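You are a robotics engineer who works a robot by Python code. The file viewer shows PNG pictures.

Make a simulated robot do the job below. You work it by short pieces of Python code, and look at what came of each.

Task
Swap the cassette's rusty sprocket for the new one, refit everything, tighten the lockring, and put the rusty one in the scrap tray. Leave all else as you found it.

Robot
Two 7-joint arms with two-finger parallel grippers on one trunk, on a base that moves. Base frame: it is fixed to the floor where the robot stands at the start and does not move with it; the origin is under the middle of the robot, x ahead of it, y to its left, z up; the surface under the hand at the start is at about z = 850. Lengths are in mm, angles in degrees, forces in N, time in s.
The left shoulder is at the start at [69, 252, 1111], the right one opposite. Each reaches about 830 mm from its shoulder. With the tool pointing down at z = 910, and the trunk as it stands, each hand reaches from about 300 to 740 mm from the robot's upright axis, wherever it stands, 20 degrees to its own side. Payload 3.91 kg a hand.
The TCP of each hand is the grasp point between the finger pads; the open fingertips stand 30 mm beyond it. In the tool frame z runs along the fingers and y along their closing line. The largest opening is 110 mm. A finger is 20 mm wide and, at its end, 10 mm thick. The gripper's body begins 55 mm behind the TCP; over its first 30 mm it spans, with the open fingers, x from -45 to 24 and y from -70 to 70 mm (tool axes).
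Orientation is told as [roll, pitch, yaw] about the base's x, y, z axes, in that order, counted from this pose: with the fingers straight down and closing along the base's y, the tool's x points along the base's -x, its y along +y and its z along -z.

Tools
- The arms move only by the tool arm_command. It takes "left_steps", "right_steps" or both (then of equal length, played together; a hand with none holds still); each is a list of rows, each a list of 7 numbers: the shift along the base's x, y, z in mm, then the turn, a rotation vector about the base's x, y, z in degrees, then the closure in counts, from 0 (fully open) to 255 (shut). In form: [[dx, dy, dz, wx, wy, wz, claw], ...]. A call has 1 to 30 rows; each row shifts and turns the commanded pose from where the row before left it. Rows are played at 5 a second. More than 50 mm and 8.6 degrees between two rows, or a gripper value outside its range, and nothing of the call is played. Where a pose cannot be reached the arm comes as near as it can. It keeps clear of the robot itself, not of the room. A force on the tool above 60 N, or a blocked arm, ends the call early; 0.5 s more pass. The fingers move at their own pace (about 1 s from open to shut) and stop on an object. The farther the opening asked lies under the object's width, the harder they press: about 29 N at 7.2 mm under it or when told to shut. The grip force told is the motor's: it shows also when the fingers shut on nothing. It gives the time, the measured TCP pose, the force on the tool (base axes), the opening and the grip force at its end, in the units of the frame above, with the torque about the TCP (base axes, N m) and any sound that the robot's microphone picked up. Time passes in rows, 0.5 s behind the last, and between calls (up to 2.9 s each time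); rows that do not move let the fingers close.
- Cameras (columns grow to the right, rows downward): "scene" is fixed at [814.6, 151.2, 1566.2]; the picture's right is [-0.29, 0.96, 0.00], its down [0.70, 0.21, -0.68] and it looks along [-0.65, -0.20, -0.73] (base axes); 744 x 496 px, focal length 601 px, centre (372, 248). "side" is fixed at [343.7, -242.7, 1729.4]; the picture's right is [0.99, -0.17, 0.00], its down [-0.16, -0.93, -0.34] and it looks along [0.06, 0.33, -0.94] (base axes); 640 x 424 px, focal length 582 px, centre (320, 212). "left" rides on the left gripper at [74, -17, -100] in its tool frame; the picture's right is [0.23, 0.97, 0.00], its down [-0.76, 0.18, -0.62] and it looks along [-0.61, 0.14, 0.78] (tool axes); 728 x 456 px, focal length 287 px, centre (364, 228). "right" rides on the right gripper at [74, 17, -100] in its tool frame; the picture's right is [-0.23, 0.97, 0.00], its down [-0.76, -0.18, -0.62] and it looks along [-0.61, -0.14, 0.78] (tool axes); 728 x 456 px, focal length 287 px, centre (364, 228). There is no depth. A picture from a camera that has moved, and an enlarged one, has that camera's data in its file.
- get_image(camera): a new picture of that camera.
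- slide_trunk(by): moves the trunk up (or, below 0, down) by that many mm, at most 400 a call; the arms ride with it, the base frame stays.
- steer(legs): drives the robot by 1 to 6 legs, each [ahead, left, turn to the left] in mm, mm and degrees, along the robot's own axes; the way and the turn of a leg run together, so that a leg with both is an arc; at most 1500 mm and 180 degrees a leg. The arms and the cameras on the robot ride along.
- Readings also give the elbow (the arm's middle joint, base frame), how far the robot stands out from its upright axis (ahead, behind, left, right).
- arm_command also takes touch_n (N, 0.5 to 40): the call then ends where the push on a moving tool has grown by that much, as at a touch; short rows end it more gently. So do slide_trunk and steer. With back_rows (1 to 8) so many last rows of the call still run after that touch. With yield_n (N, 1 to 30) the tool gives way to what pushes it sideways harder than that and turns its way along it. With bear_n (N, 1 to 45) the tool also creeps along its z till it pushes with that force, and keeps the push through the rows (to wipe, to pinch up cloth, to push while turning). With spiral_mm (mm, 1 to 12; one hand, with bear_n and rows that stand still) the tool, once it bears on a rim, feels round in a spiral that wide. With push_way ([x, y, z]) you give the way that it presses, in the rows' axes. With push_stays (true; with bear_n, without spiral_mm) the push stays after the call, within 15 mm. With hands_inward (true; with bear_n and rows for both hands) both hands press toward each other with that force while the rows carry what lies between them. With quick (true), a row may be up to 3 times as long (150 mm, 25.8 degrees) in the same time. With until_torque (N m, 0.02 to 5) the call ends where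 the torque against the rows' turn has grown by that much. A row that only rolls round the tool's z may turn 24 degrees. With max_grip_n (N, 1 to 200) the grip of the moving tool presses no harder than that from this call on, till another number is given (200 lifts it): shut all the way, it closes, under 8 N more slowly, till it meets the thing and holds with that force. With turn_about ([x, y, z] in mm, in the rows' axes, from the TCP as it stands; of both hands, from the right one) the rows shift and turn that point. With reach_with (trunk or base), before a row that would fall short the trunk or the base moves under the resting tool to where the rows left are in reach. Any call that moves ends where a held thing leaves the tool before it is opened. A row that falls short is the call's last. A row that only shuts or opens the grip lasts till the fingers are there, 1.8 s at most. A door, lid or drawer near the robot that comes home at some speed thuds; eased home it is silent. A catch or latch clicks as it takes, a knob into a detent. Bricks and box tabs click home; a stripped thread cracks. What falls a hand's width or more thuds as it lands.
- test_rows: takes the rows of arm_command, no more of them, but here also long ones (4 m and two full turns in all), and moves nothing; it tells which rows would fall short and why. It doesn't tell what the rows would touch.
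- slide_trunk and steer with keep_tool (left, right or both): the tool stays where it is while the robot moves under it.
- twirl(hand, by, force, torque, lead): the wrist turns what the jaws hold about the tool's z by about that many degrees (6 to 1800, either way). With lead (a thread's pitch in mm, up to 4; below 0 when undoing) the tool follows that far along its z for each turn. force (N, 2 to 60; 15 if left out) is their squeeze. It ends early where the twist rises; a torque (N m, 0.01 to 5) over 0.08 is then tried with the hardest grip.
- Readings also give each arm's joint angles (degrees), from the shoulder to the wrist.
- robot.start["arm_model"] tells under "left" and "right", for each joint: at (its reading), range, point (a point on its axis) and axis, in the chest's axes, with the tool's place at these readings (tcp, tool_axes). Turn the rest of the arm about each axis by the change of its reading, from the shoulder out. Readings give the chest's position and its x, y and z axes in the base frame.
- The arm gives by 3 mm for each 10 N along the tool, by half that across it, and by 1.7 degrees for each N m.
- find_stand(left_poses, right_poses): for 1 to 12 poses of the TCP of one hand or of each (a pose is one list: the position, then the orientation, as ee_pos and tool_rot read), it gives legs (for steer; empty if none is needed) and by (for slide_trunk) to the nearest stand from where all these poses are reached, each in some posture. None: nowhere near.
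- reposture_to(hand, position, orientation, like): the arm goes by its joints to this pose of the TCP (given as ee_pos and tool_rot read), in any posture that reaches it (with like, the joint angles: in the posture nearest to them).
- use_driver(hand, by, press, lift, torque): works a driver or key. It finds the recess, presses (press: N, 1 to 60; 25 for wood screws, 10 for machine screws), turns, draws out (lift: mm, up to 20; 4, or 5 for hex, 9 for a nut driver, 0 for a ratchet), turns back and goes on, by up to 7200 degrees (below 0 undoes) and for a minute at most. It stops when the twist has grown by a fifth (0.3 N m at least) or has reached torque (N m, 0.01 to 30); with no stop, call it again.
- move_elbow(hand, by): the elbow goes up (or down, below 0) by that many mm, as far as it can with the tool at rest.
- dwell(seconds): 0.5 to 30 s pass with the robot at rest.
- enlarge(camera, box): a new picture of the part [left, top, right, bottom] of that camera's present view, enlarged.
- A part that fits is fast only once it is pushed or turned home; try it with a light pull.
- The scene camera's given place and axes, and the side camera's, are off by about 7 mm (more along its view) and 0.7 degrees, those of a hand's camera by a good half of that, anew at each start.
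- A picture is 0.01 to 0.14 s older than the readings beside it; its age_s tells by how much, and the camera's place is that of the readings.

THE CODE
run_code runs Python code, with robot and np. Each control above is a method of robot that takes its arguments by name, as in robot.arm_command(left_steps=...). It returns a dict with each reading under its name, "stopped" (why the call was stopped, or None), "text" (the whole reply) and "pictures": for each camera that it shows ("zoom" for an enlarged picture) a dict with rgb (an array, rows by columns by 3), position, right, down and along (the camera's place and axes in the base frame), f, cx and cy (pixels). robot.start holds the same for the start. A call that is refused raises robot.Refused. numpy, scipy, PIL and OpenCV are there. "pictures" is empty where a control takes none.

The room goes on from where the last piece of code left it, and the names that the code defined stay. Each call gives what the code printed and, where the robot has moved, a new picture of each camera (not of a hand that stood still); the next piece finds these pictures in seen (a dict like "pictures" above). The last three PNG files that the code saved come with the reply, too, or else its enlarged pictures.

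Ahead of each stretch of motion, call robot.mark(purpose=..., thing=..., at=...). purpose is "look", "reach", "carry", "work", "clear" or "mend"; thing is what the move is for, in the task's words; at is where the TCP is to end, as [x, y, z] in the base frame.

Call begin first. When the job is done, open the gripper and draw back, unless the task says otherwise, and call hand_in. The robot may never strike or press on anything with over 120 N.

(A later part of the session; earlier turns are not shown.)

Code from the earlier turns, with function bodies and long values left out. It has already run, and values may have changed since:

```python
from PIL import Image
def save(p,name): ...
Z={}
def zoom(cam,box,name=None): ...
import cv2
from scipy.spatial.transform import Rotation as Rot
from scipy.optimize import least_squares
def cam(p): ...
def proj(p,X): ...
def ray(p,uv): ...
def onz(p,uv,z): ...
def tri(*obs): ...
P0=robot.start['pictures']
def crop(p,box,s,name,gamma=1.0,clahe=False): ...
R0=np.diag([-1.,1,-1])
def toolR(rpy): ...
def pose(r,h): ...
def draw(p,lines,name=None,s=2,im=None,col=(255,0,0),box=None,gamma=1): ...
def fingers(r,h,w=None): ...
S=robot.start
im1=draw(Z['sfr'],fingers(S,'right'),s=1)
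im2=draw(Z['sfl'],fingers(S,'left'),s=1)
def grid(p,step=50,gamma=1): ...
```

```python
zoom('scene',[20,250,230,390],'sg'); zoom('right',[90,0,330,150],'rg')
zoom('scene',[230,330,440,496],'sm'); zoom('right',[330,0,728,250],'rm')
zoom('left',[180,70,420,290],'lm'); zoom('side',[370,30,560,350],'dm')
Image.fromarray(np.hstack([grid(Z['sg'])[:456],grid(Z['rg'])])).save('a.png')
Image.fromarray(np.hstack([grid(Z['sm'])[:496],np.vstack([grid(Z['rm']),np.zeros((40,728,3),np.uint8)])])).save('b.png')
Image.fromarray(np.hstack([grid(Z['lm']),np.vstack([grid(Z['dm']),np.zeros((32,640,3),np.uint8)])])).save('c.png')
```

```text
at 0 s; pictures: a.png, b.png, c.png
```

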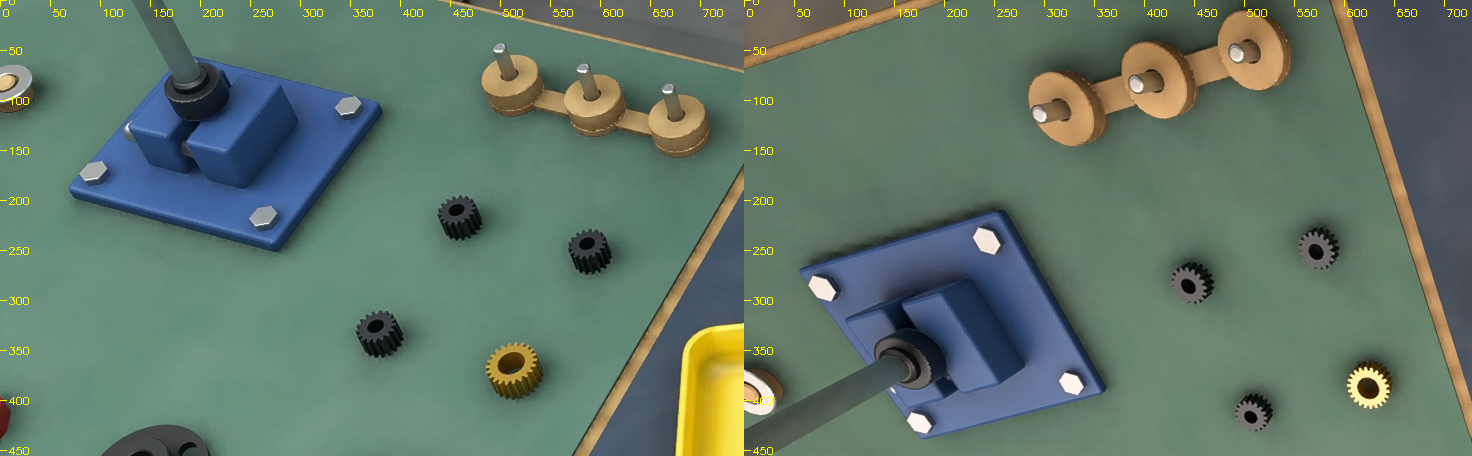

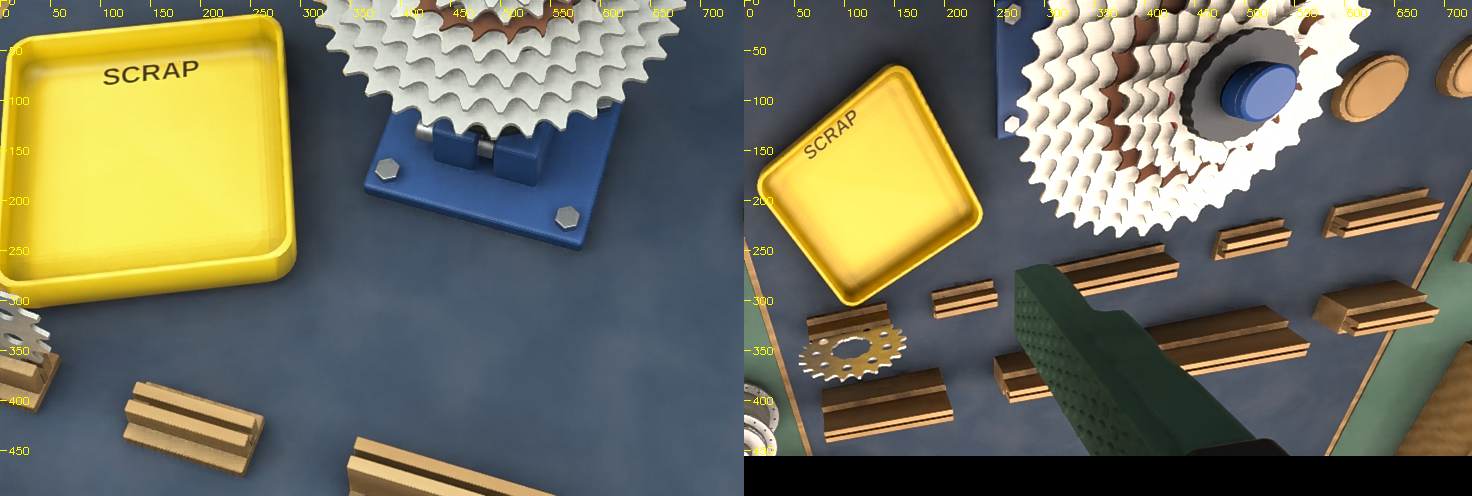

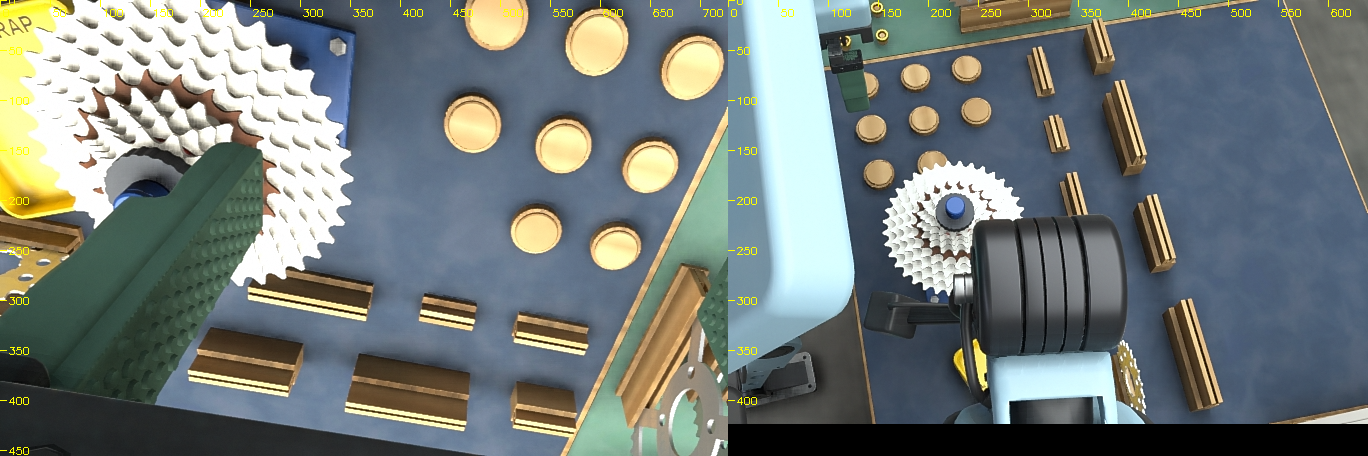

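```python
CAMOF={}
for k in Z:
    CAMOF[k]={'s':'scene','d':'side','r':'right','l':'left'}[k[0]]
    Z[k]['cam']=CAMOF[k]
for k in P0: P0[k]['cam']=k
CORR={c:np.zeros(6) for c in['scene','side','left','right']}
def cam(p,corr=None):
    o=np.array(p['position'],float);R=np.array([p['right'],p['down'],p['along']],float)
    u,_,vt=np.linalg.svd(R);R=u@vt
    c=(corr or CORR).get(p.get('cam'),np.zeros(6))
    o=o+c[:3]@R
    R=Rot.from_rotvec(np.radians(c[3:])).as_matrix().T@R
    return o,R,p['f'],p['cx'],p['cy']
def projc(p,X,corr):
    o,R,f,cx,cy=cam(p,corr); d=(np.asarray(X)-o)@R.T
    return np.array([cx+f*d[...,0]/d[...,2],cy+f*d[...,1]/d[...,2]]).T
OBS=[]  # (pic, uv, name, sigma_px)
def add(k,sig,**pts):
    p=Z[k] if isinstance(k,str) else k
    for n,uv in pts.items(): OBS.append((p,np.array(uv,float),n,sig))
add('spad',1.2,A1=(227,66),A2=(373,101),A3=(523,138),B1=(201,197),B2=(354,237),B3=(513,278),C2=(332,389),C3=(500,435))
add('dpad',1.2,A1=(217,354),A2=(197,234),B2=(337,210),B3=(315,95),C2=(477,186),C3=(452,73))
add('lpad',1.2,A1=(218,78),A2=(357,116),A3=(489,151),B1=(186,229),B2=(311,259),B3=(430,288),C2=(273,376),C3=(383,399))
add('r2',2,B1=(638,202),cap=(395,212)); add('s1',2,cap=(357,91)); add('d3',1.5,cap=(313.5,148))
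add('sg',1.2,g1=(348,104),g2=(263,215),g3=(93,171),p1=(500,47),p2=(584,68),p3=(669,88),k1=(457,209),k2=(587,244),k3=(376,326),k4=(512,362))
add('rg',1.2,g1=(243,241),g2=(327,383),g3=(176,423),p1=(295,115),p2=(392,85),p3=(492,53),k1=(444,286),k2=(572,251),k3=(507,416),k4=(624,388))
add('sm',1.2,b1=(387,169),b2=(567,216)); add('rm',1.2,b1=(268,124))
add('lpad',1.2,n1=(640,157),n2=(586,259)); add('spad',1.2,n1=(689,147),n2=(688,249)); add('dfl',1.5,n2=(335,78))
# tool-frame points
TOBS=[] # (pic, uv, (t,R), fn(params)->tool xyz, sigma)
def addt(k,r,h,uv,fn,sig):
    p=Z[k] if isinstance(k,str) else k
    TOBS.append((p,np.array(uv,float),pose(r,h),fn,sig))
def tip(sx,sy,w=110): return lambda g:np.array([sx*g[5],sy*(w/2+g[6]),g[7]])
def scr(side,i,sy): return lambda g:np.array([g[0] if side>0 else g[4],sy*g[1+i],g[3]])
for k,h,uv,sx,sy in [('rfa','right',(355,86),1,-1),('rfa','right',(444,256),-1,-1),('rfb','right',(227,109),1,1),('rfb','right',(225,328),-1,1),
  ('lfa','left',(431,103),1,-1),('lfa','left',(433,331),-1,-1),('lfb','left',(315,71),1,1),('lfb','left',(215,249),-1,1),
  ('sfr','right',(189,332),-1,-1),('sfr','right',(226,285),1,-1),('sfl','left',(551,443),-1,1),('sfl','left',(105,354),-1,-1)]:
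    addt(k,S,h,uv,tip(sx,sy),2.0)
for k,h,uv,side,i,sy in [('rf','right',(32,398),1,1,-1),('rf','right',(149,381.5),1,0,-1),('rf','right',(481,335),1,0,1),('rf','right',(641.5,312),1,1,1),
  ('lf','left',(59.5,330.5),1,1,-1),('lf','left',(239.5,355),1,0,-1),('lf','left',(599.5,404),1,0,1),
  ('sfr','right',(88,65),-1,1,-1),('sfr','right',(375,120),-1,0,1),('sfr','right',(462,136),-1,1,1),
  ('sfl','left',(184,93),-1,1,-1),('sfl','left',(277,109),-1,0,-1),('sfl','left',(509,150),-1,0,1),('sfl','left',(606,168),-1,1,1)]:
    addt(k,S,h,uv,scr(side,i,sy),1.2)
G=np.array([24,30,52,-62,-24,10,0,30.])
PTS={}
def bundle(verbose=True):
    global G
    names=sorted({o[2] for o in OBS if sum(q[2]==o[2] for q in OBS)>1})
    obs=[o for o in OBS if o[2] in names]
    for n in names:
        if n not in PTS: PTS[n]=tri(*[(o[0],o[1]) for o in obs if o[2]==n])[0]
    cs=['scene','side','left','right']
    x0=np.concatenate([CORR[c] for c in cs]+[G]+[PTS[n] for n in names])
    def f(x):
        corr={c:x[6*i:6*i+6] for i,c in enumerate(cs)}; g=x[24:32]; X=dict(zip(names,x[32:].reshape(-1,3)))
        cache={}
        def pj(p,Xw):
            if id(p) not in cache: cache[id(p)]=cam(p,corr)
            o,R,f_,cx,cy=cache[id(p)]; d=R@(Xw-o); return np.array([cx+f_*d[0]/d[2],cy+f_*d[1]/d[2]])
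        r=[(pj(p,X[n])-uv)/s for p,uv,n,s in obs]
        r+=[(pj(p,tR[0]+tR[1]@fn(g))-uv)/s for p,uv,tR,fn,s in TOBS]
        for c in cs:
            sp,sa=(5,0.5) if c in('scene','side') else (2.5,0.3)
            r.append(corr[c]/np.array([sp,sp,sp*1.4,sa,sa,sa]))
        r.append(np.array([(g[5]-10)/0.5,g[6]/0.3,(g[7]-30)/0.3]))
        pz=[X[n][2] for n in names if n[0] in 'ABC' and len(n)==2]
        r.append((np.array(pz)-np.mean(pz))/0.1)
        return np.concatenate(r)
    s=least_squares(f,x0,loss='soft_l1',f_scale=2.0,x_scale='jac')
    x=s.x
    for i,c in enumerate(cs): CORR[c]=x[6*i:6*i+6]
    G=x[24:32]; PTS.update(dict(zip(names,x[32:].reshape(-1,3))))
    r=s.fun; cov=np.linalg.inv(s.jac.T@s.jac); sd=np.sqrt(np.diag(cov))
    if verbose:
        print('rms',np.sqrt(np.mean(r**2)))
        for i,c in enumerate(cs): print(c,CORR[c],'sd',sd[6*i:6*i+6])
        print('G',G)
        for j,n in enumerate(names): print(n,PTS[n],sd[32+3*j:35+3*j])
        for j,o in enumerate(obs+TOBS):
            e=r[2*j:2*j+2]
            if np.hypot(*e)>2: print('bad',o[0]['cam'],o[1],o[2] if isinstance(o[2],str) else 'tool',e)
bundle()
```

```text
rms 9.311345871805672
scene [ 4.93 -1.04  7.3   0.36  0.1   0.48] sd [1.09 2.09 0.57 0.19 0.09 0.04]
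side [-8.82  0.69  3.97  0.04  0.29  1.06] sd [2.89 2.43 3.77 0.18 0.21 0.2 ]
left [-1.78 -2.96  6.31 -0.58 -0.09 -0.29] sd [0.2  0.48 0.5  0.19 0.08 0.08]
right [-1.92 -1.23 -2.28  0.11 -0.21 -0.1 ] sd [0.22 0.49 0.51 0.18 0.09 0.08]
G [ 22.98  25.13  45.82 -62.95 -21.91   9.73   0.24  29.94]
A1 [331.25 167.95 862.38] [0.82 0.47 1.25]
A2 [331.68 231.38 862.39] [0.83 0.51 1.25]
A3 [331.87 294.92 862.38] [0.87 0.62 1.25]
B1 [399.48 168.46 862.42] [0.9  0.54 1.25]
B2 [398.98 231.22 862.39] [0.79 0.51 1.25]
B3 [399.49 294.71 862.39] [0.8  0.59 1.25]
C2 [466.48 230.84 862.4 ] [0.76 0.53 1.25]
C3 [466.68 294.22 862.4 ] [0.77 0.6  1.25]
b1 [428.86  -5.29 858.79] [0.94 0.53 1.63]
cap [ 398.04   36.65 1038.45] [0.44 0.31 0.64]
g1 [ 351.75 -387.67  862.26] [1.02 1.56 2.27]
g2 [ 413.44 -388.31  861.46] [0.96 1.39 2.01]
g3 [ 413.84 -469.91  861.96] [1.01 1.78 2.12]
k1 [ 387.54 -314.14  860.46] [0.93 1.12 1.99]
k2 [ 387.61 -254.47  859.09] [0.9  0.88 1.88]
k3 [ 447.55 -314.3   860.  ] [0.91 1.05 1.8 ]
k4 [ 447.5  -254.16  860.37] [0.88 0.84 1.7 ]
n1 [317.85 362.35 863.71] [0.89 0.82 1.55]
n2 [366.9  362.3  863.63] [0.85 0.77 1.51]
p1 [ 317.83 -328.77  881.41] [1.01 1.34 2.25]
p2 [ 317.79 -288.98  880.45] [0.98 1.13 2.17]
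p3 [ 317.53 -249.06  880.09] [0.94 0.92 2.08]
bad scene [201. 197.] B1 [1.77 1.26]
bad right [638. 202.] B1 [ -77.18 -103.42]
bad right [227. 109.] tool [0.53 2.6 ]
bad left [315.  71.] tool [ 1.56 -1.34]
at 0 s; pictures: none, as the robot has not moved
```

```python
OBS[:]=[(p,uv,('C2' if (p is Z['r2'] and n=='B1') else n),s) for p,uv,n,s in OBS]
bundle()
def rectify(p,origin,ex,ey,half,res=0.1):
    n=int(2*half/res); a=(np.arange(n)+.5)*res-half
    U,V=np.meshgrid(a,-a)
    X=np.array(origin)+U[...,None]*np.array(ex)+V[...,None]*np.array(ey)
    uv=proj(p,X.reshape(-1,3)).reshape(n,n,2).astype(np.float32)-0.5
    return cv2.remap(p['rgb'],uv[...,0],uv[...,1],cv2.INTER_CUBIC)
def circ(c,r,z=None,n=90,ex=(1,0,0),ey=(0,1,0)):
    a=np.linspace(0,2*np.pi,n); c=np.array([c[0],c[1],c[2] if z is None else z])
    return c+r*np.cos(a)[:,None]*np.array(ex)+r*np.sin(a)[:,None]*np.array(ey)
# tooth tips from the CLAHE crops (s1: offset 110,140 scale 2.4; r2: offset 0,20 scale 2.2)
def s1(u,v): return (110+u/2.4,140+v/2.4)
def r2(u,v): return (u/2.2,20+v/2.2)
tips={
 'T1':[s1(*q) for q in [(250,85),(283,215),(408,328),(583,366),(760,331),(893,226),(938,92)]],
 'T2':[s1(*q) for q in [(198,108),(222,240),(322,359),(479,430),(657,437),(823,383),(943,277),(987,143)]],
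 'T3':[s1(*q) for q in [(151,125),(163,258),(243,385),(378,478),(550,519),(728,507),(884,437),(994,322),(1035,185),(1068,95)]],
 'T4':[s1(*q) for q in [(101,146),(107,280),(168,406),(290,514),(449,578),(623,594),(797,562),(942,479),(1044,365),(1083,232)]],
 'T5':[s1(*q) for q in [(85,20),(32,147),(25,283),(68,415),(160,537),(296,625),(460,680),(638,691),(808,658),(962,586),(1075,480),(1140,352),(1158,215),(1127,88)]]}
cx0=PTS['cap'][:2]
for k,v in tips.items():
    def f(x):
        Q=np.array([onz(Z['s1'],uv,x[0]) for uv in v]); return np.hypot(*(Q[:,:2]-cx0).T)-x[1]
    s=least_squares(f,[1010,30]); Q=np.array([onz(Z['s1'],uv,s.x[0]) for uv in v])
    a=np.degrees(np.unwrap(np.arctan2(*(Q[:,:2]-cx0).T[::-1])))
    print(k,s.x,np.round(s.fun,2),np.round(a,1),'N',360/np.mean(np.diff(a)))
```

```text
rms 0.5642254372067582
scene [ 3.89 -1.67  6.82  0.29  0.19  0.51] sd [1.04 2.03 0.56 0.18 0.09 0.04]
side [-4.2  -2.79  2.13 -0.23 -0.02  0.96] sd [2.53 2.35 3.69 0.17 0.18 0.2 ]
left [-1.98 -2.27  6.21 -0.26 -0.   -0.28] sd [0.18 0.44 0.5  0.17 0.07 0.07]
right [-1.76 -1.26 -2.55  0.   -0.29  0.13] sd [0.2  0.46 0.5  0.16 0.08 0.06]
G [ 22.94  25.12  45.82 -63.26 -22.21   9.72   0.34  29.95]
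A1 [330.07 168.3  859.49] [0.77 0.44 1.08]
A2 [330.42 232.08 859.49] [0.77 0.47 1.08]
A3 [330.56 295.99 859.48] [0.81 0.57 1.08]
B1 [397.84 168.17 859.49] [0.79 0.48 1.08]
B2 [398.02 231.89 859.49] [0.74 0.48 1.08]
B3 [398.45 295.69 859.49] [0.75 0.54 1.08]
C2 [465.53 231.64 859.5 ] [0.71 0.53 1.07]
C3 [465.89 295.14 859.49] [0.73 0.56 1.08]
b1 [429.85  -4.98 859.77] [0.87 0.51 1.56]
cap [ 398.83   36.68 1039.08] [0.39 0.31 0.62]
g1 [ 351.48 -387.62  861.56] [0.97 1.53 2.24]
g2 [ 413.23 -388.39  860.9 ] [0.91 1.37 1.98]
g3 [ 413.36 -470.32  861.03] [0.97 1.75 2.1 ]
k1 [ 387.57 -313.93  860.19] [0.88 1.1  1.95]
k2 [ 387.85 -254.13  859.1 ] [0.85 0.86 1.84]
k3 [ 447.61 -314.23  859.82] [0.87 1.03 1.77]
k4 [ 447.74 -253.97  860.44] [0.83 0.82 1.66]
n1 [316.45 363.85 860.9 ] [0.83 0.74 1.43]
n2 [365.62 363.69 860.6 ] [0.81 0.7  1.39]
p1 [ 317.71 -328.45  880.93] [0.95 1.3  2.21]
p2 [ 317.84 -288.53  880.19] [0.92 1.1  2.13]
p3 [ 317.74 -248.52  880.05] [0.89 0.89 2.03]
bad right [225. 328.] tool [ 0.19 -3.59]
T1 [1014.21   26.57] [-0.33 -0.09  0.2  -0.11 -0.08  0.09  0.31] [-74.1 -46.  -14.7  15.   45.1  76.2 105.3] N 12.043447169678787
T2 [1010.24   30.65] [-0.24 -0.1  -0.    0.   -0.13  0.01  0.29  0.17] [-75.6 -51.2 -25.3   0.4  25.7  51.3  76.9 101.9] N 14.197473587380502
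T3 [1007.24   35.46] [-1.26 -0.76 -0.33  0.11  0.15  0.43  0.24 -0.1  -0.71  2.22] [-76.5 -54.9 -32.5 -10.5  11.4  33.   54.7  77.1  99.4 113.3] N 17.068337965005195
T4 [1001.75   38.65] [-0.13 -0.11 -0.   -0.03 -0.13 -0.12  0.15  0.02  0.3   0.05] [-79.4 -59.9 -40.5 -19.9   0.2  19.9  40.   60.1  80.   99.5] N 18.10888605123229
T5 [997.77  44.67] [ 0.1  -0.11 -0.12 -0.1   0.13 -0.15 -0.08 -0.06 -0.05  0.24  0.22 -0.02  0.02 -0.03] [-99.5 -82.4 -65.2 -48.3 -30.8 -13.7   3.5  20.8  37.8  55.2  72.2  89.2 106.4 122.8] N 21.052809964762602
at 0 s; pictures: none, as the robot has not moved
```

```python
zoom('right',[345,160,435,220],'rnew'); Z['rnew']['cam']='right'
zoom('left',[70,165,170,230],'lnew'); Z['lnew']['cam']='left'
zoom('side',[420,275,500,355],'dnew'); Z['dnew']['cam']='side'
def zoom(cam_,box,name=None):
    p=robot.enlarge(camera=cam_,box=box)['pictures']['zoom']; p['cam']=cam_
    if name: Z[name]=p
    return p
print(tri((Z['snew'],(352,247)),(Z['r1'],(273,210))))
c=PTS['cap']
L=[circ(c,9.5,1038),circ(c,9.5,1024),circ(c,20,1024),circ(c,20,1014.2)]
im1=draw(Z['s1'],L,s=1); im2=draw(Z['r2'],L,s=1)
Image.fromarray(np.hstack([im1[:456],im2])).save('a.png')
Image.fromarray(np.hstack([grid(Z['rnew']),grid(Z['lnew'])])).save('b.png')
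Image.fromarray(grid(Z['dnew'])).save('c.png')
```

```text
(array([ 557.22, -143.62,  898.54]), array([0.48, 0.48]))
at 0 s; pictures: a.png, b.png, c.png
```

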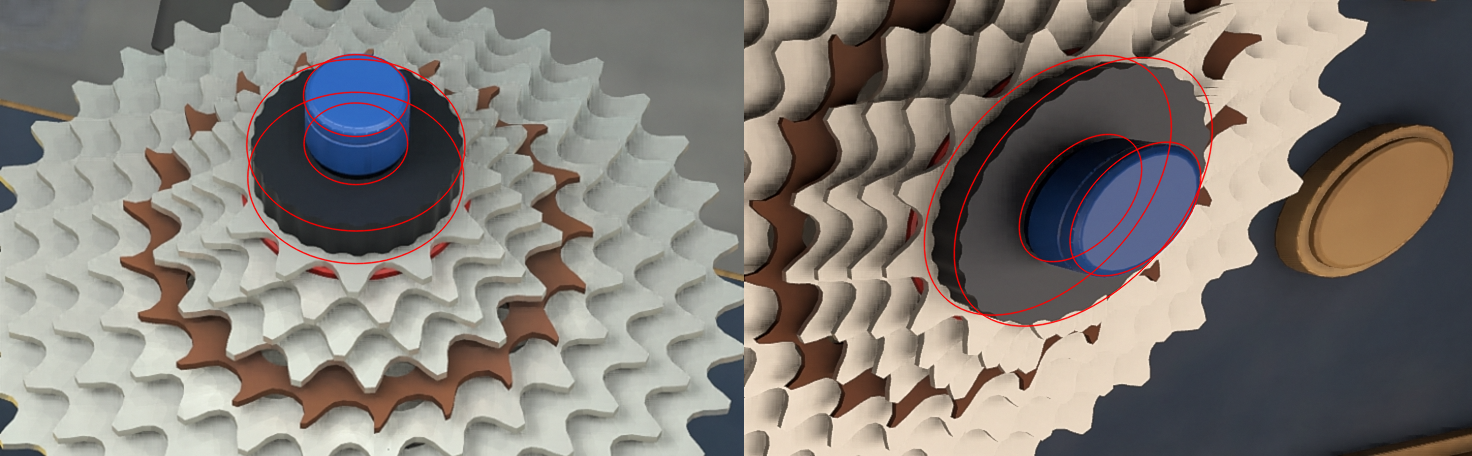

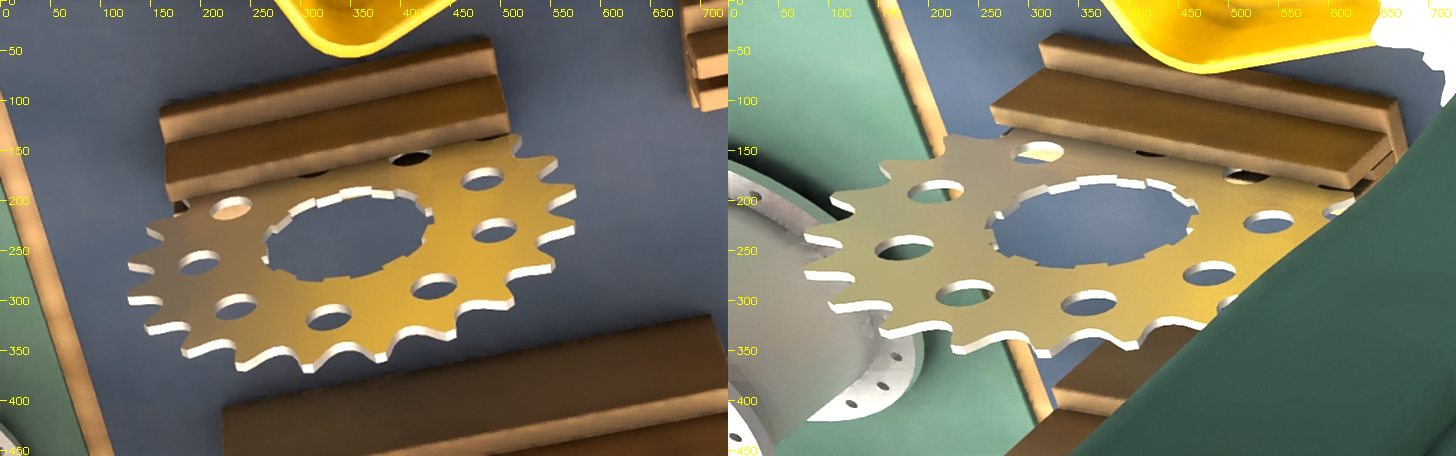

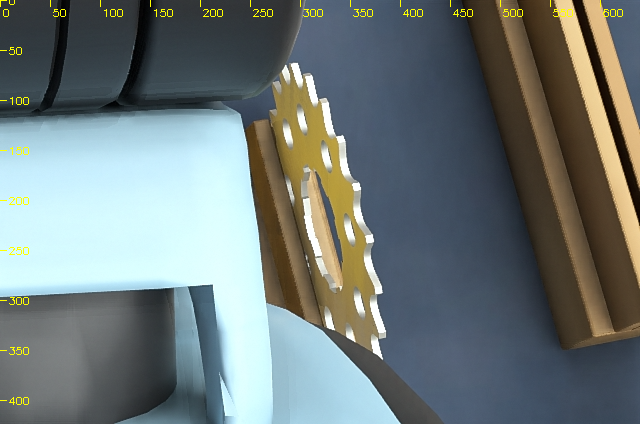

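```python
c0=np.array([557.2,-143.6,898.5])
ims=[rectify(Z[k],c0+[dx,0,0],(0,1,0),(0,0,1),50,0.2) for k,dx in(('snew',0.9),('rnew',-0.9),('lnew',-0.9))]
Image.fromarray(np.hstack(ims)).save('a.png')
ims=[rectify(Z[k],c0+[dx,0,0],(0,1,0),(0,0,1),22,0.088) for k,dx in(('snew',0.9),('rnew',-0.9),('lnew',-0.9))]
Image.fromarray(np.hstack(ims)).save('b.png')
```

```text
at 0 s; pictures: a.png, b.png
```

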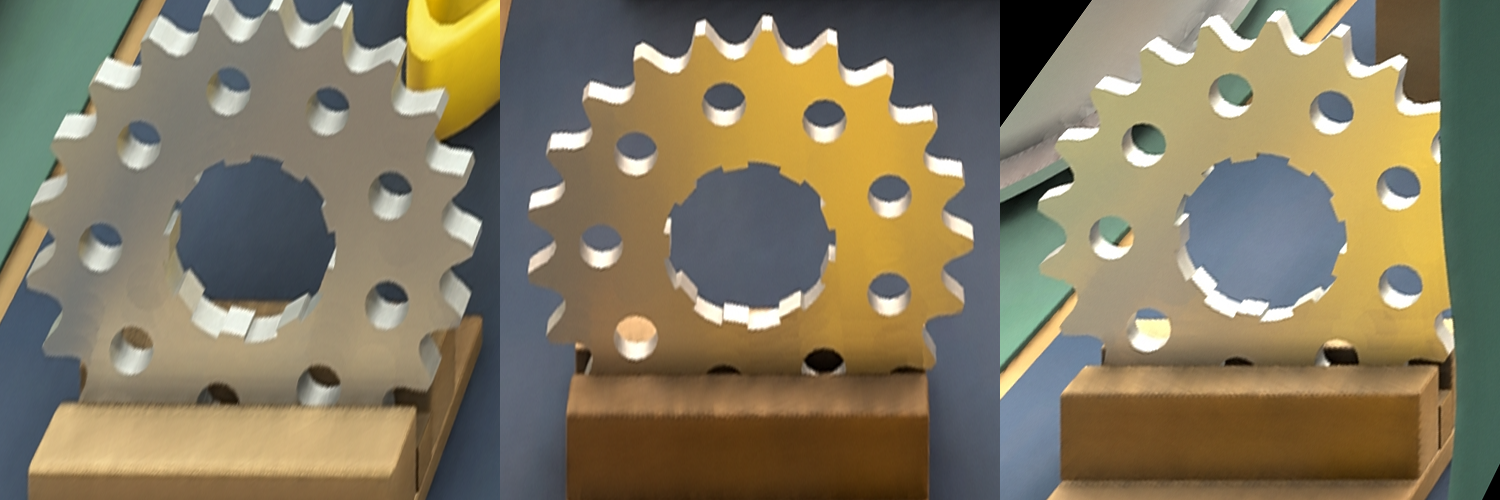

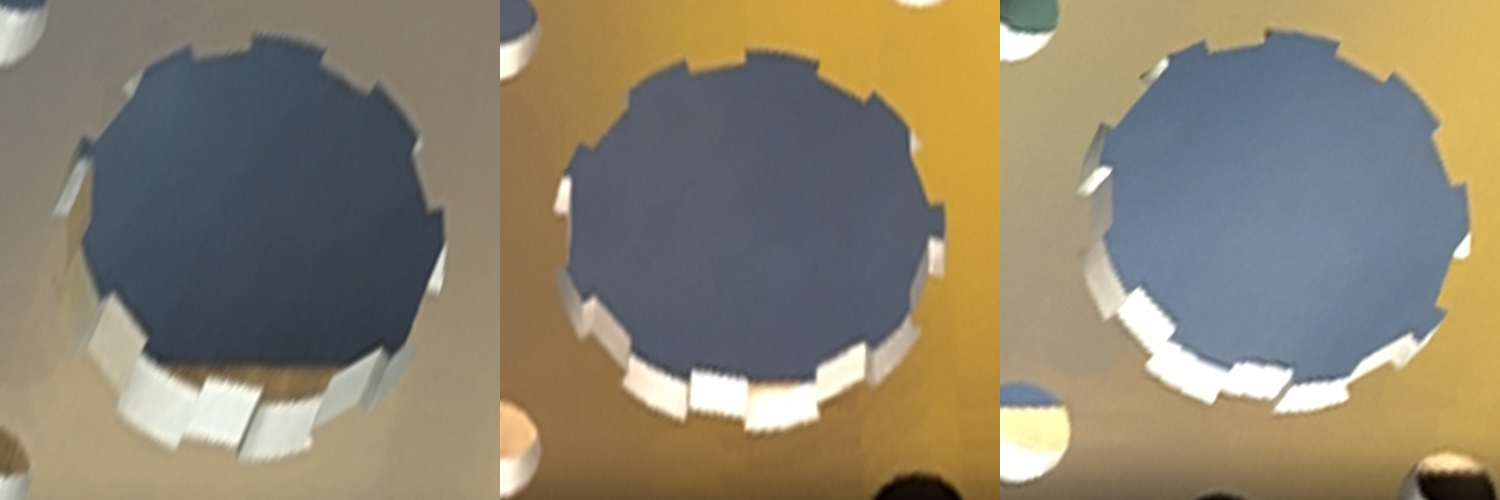

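```python
from scipy.spatial.transform import Slerp
from scipy.interpolate import CubicSpline, PchipInterpolator
ST=S; LOG=[]
CL={'left':0,'right':0}
def cnt(w): return float(np.clip(round(255*(1-w/110.)),0,255))
def rpy(R): return Rot.from_matrix(R@R0).as_euler('xyz',degrees=True)
def Rz(a): return Rot.from_euler('z',a,degrees=True).as_matrix()
def Ry(a): return Rot.from_euler('y',a,degrees=True).as_matrix()
def Rx(a): return Rot.from_euler('x',a,degrees=True).as_matrix()
def bez(P,s):
    P=[np.array(p,float) for p in P]
    P=np.array(P)[None].repeat(len(s),0)
    while P.shape[1]>1: P=P[:,:-1]*(1-s)[:,None,None]+P[:,1:]*s[:,None,None]
    return P[:,0]
def ease(n): 
    t=np.linspace(0,1,n+1); return 0.5-0.5*np.cos(np.pi*t)
def plan(h,ctrl,R1=None,n=10,c=None,cwin=(0,1),rwin=(0,1),start=None,c0=None):
    """Bezier from the present pose through control points; turn and closure blended on the way"""
    t0,Ra=start if start is not None else pose(ST,h)
    dense=bez([t0]+list(ctrl),np.linspace(0,1,400)); L=np.r_[0,np.cumsum(np.linalg.norm(np.diff(dense,axis=0),axis=1))]
    s=ease(n)
    P=np.stack([np.interp(s*L[-1],L,dense[:,i]) for i in range(3)],1) if L[-1]>1e-6 else np.tile(t0,(n+1,1))
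    rv=np.zeros(3) if R1 is None else Rot.from_matrix(R1@Ra.T).as_rotvec(degrees=True)
    t=np.linspace(0,1,n+1)
    def win(w): 
        u=np.clip((t-w[0])/(w[1]-w[0]),0,1); return 0.5*(u+0.5-0.5*np.cos(np.pi*u))
    dr=np.diff(win(rwin))[:,None]*rv
    ca=CL[h] if c0 is None else c0; cb=ca if c is None else c
    cc=np.round(ca+(cb-ca)*win(cwin))[1:]
    return np.c_[np.diff(P,axis=0),dr,cc].round(3).tolist()
def show(r):
    for h in('left','right'):
        if h+'_ee_pos' in r: print(h[0].upper(),r[h+'_ee_pos'],r[h+'_tool_rot'],'F',r[h+'_ft_force'],'M',r[h+'_moment'],'w',r[h+'_gripper_width'],'g',r[h+'_grip_force'],'J',r[h+'_joint angles'])
    print('t',r['time'],'stopped:',r['stopped'])
def keep(r,quiet=False):
    global ST
    ST={**ST,**{k:v for k,v in r.items() if k!='pictures'}}
    for k,p in r.get('pictures',{}).items(): p['cam']=k
    LOG.append(r)
    if not quiet: show(r)
    return r
def go(left=None,right=None,quiet=False,**kw):
    a={}
    if left is not None: a['left_steps']=left; CL['left']=left[-1][6]
    if right is not None: a['right_steps']=right; CL['right']=right[-1][6]
    return keep(robot.arm_command(**a,**kw),quiet)
HUB=np.array([398.8,36.7])
rows=plan('left',[(360,100,1150),(*HUB,1130),(*HUB,1047)],R0,n=12,c=cnt(54))
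print(robot.test_rows(left_steps=rows+[[0,0,0,0,0,90,130],[0,0,0,0,0,-180,130]])['text'])
for az in(0,40,80,120):
  for sg in (1,-1):
    R=Rz(az)@Ry(-80)@(Rz(0) if sg>0 else Rz(180))@R0
    t=np.array([*HUB,1003])-18*R[:,2]
    print(az,sg,np.round(R[:,2],2),np.round(R[:,0],2),robot.find_stand(right_poses=[list(t)+list(rpy(R))])['text'])
```

```text
every row is in reach
0 1 [ 0.98  0.   -0.17] [-0.17  0.   -0.98] legs: []
by: 0.0
0 -1 [ 0.98  0.   -0.17] [ 0.17 -0.    0.98] legs: []
by: 0.0
40 1 [ 0.75  0.63 -0.17] [-0.13 -0.11 -0.98] legs: []
by: 100.0
40 -1 [ 0.75  0.63 -0.17] [0.13 0.11 0.98] legs: []
by: 100.0
80 1 [ 0.17  0.97 -0.17] [-0.03 -0.17 -0.98] legs: []
by: 0.0
80 -1 [ 0.17  0.97 -0.17] [0.03 0.17 0.98] legs: []
by: 0.0
120 1 [-0.49  0.85 -0.17] [ 0.09 -0.15 -0.98] legs: []
by: 0.0
120 -1 [-0.49  0.85 -0.17] [-0.09  0.15  0.98] legs: []
by: 0.0
at 0 s; pictures: scene, side
```

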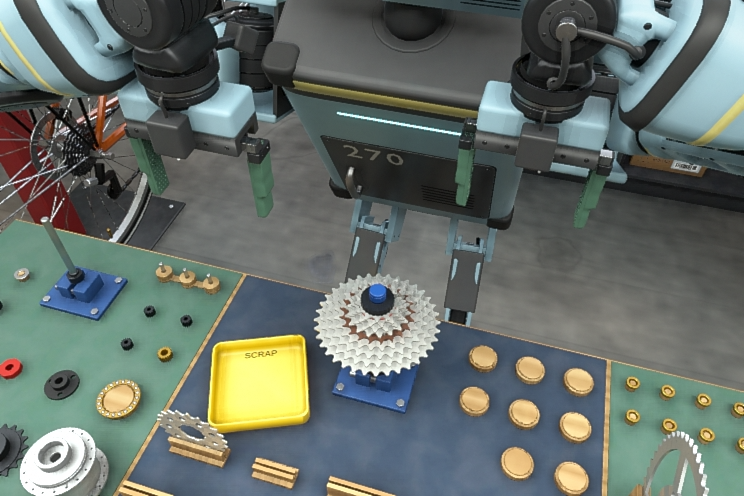

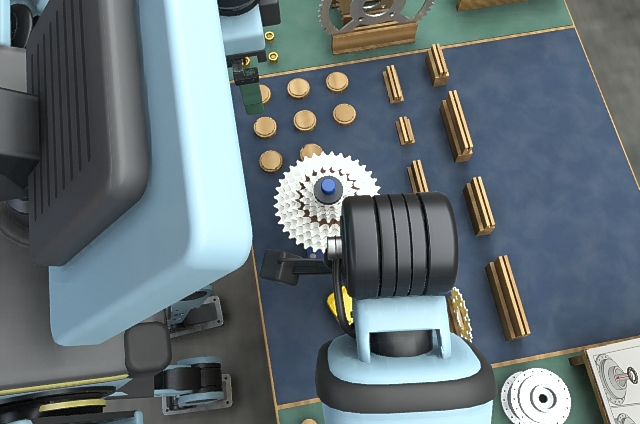

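```python
for y0,y1 in[(-140,40),(-170,50),(-200,60),(-140,80)]:
    rows=plan('left',[(360,100,1150),(*HUB,1130),(*HUB,1047)],None,n=4,c=cnt(54))
    for q in rows: q[5]=y0/4
    rows+=[[0,0,0,0,0,(y1-y0)/12,130]]*12
    print(y0,y1,robot.test_rows(left_steps=rows)['text'])
```

```text
-140 40 every row is in reach
-170 50 every row is in reach
-200 60 every row is in reach
-140 80 every row is in reach
at 0 s; pictures: scene, side
```

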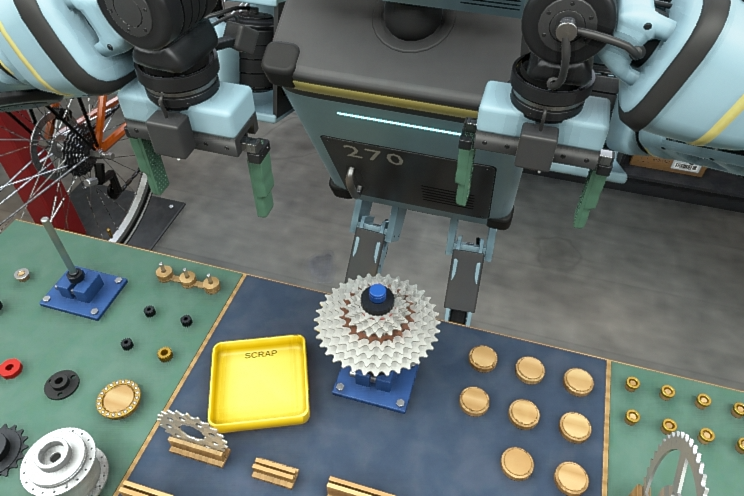

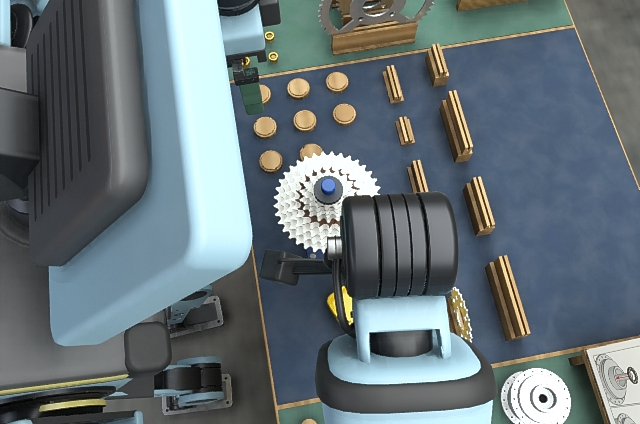

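```python
robot.mark(purpose='reach',thing='lockring',at=[HUB[0],HUB[1],1047])
rows=plan('left',[(355,115,1155),(*HUB,1130),(*HUB,1075)],Rz(-140)@R0,n=22,c=cnt(52))
print(np.abs(np.array(rows)).max(0))
r=go(left=rows)
V={}
V['a1']=r
zoom('left',[260,60,520,260],'la1')
```

```text
[  6.12  10.99   8.08   0.01   0.01   8.16 134.  ]
L [398.3, 37.1, 1074.4] [-0.4, 0.1, -140.0] F [0.2, 0.7, 0.1] M [-0.01, 0.01, -0.01] w 52.9 g 0.1 J [132.0, 19.5, -77.0, 108.5, 107.8, -102.4, -47.6]
R [407.6, -141.3, 1167.9] [-0.1, 0.0, 0.0] F [-0.6, 0.2, 0.6] M [-0.01, 0.0, 0.01] w 109.9 g 0.0 J [137.1, 32.7, -67.7, 106.1, -64.1, 115.0, -97.6]
t 4.8 stopped: None
at 5 s; pictures: scene, left, side, 052_zoom.png
```

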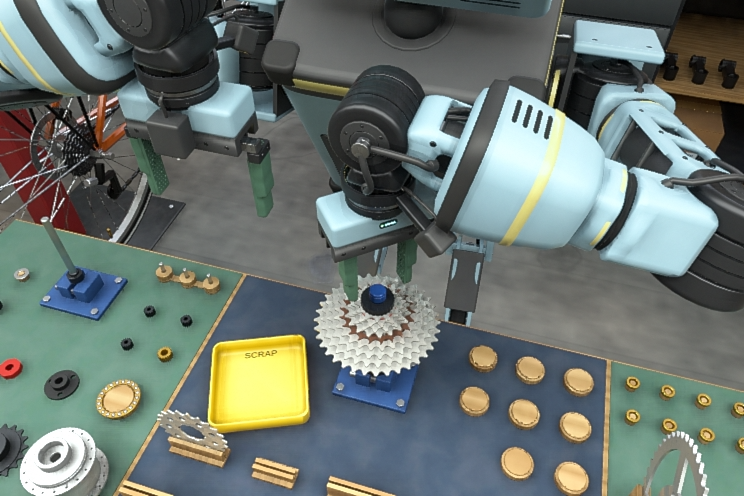

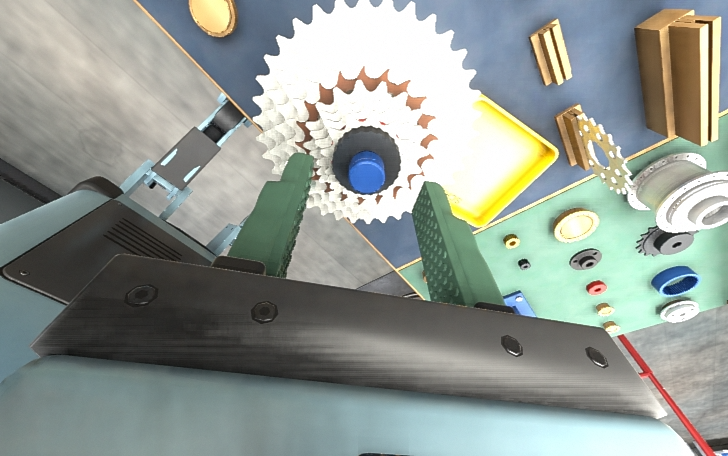

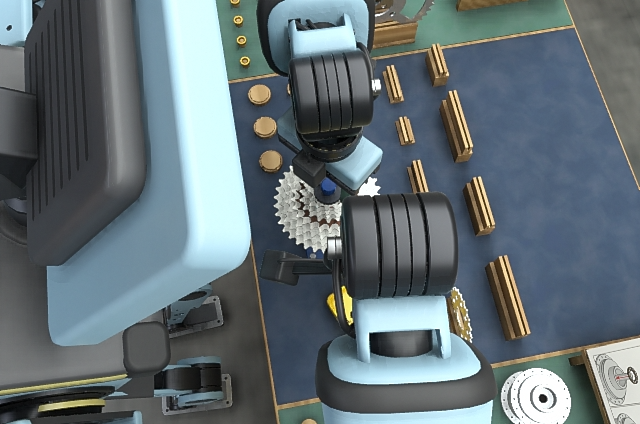

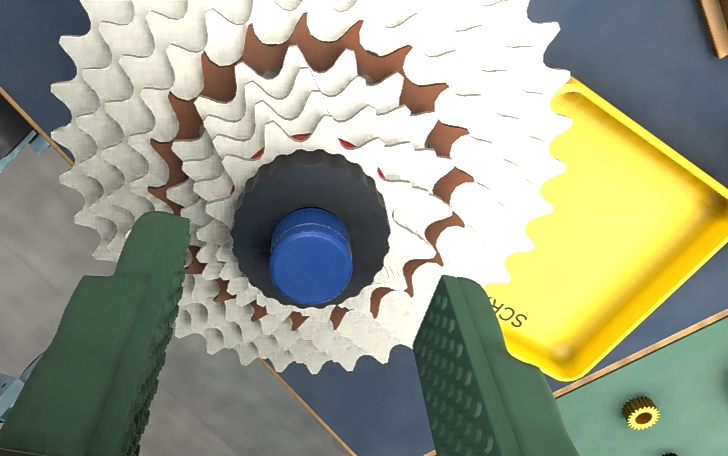

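```python
zoom('left',[300,55,460,215],'la2')
zoom('scene',[325,240,435,345],'sa1')
def tipsXYZ(N,r,z,ph,c=None):
    c=HUB if c is None else c
    a=np.radians(ph+np.arange(N)*360/N); return np.c_[c[0]+r*np.cos(a),c[1]+r*np.sin(a),np.full(N,z)]
SP={12:(26.6,1014.2,15),14:(30.7,1010.1,0.2),16:(34.7,1005.9,11.3),18:(38.7,1001.8,0),21:(44.7,997.7,3.5)}
L=[circ(HUB,9.5,1038.5),circ(HUB,19.3,1026)]+[q[None] for N,v in SP.items() for q in tipsXYZ(N,*v)]
draw(Z['la2'],L+fingers(ST,'left'),'a.png',gamma=1.0)
draw(Z['sa1'],L+fingers(ST,'left'),'b.png')
```

```text
at 5 s; pictures: a.png, b.png
```

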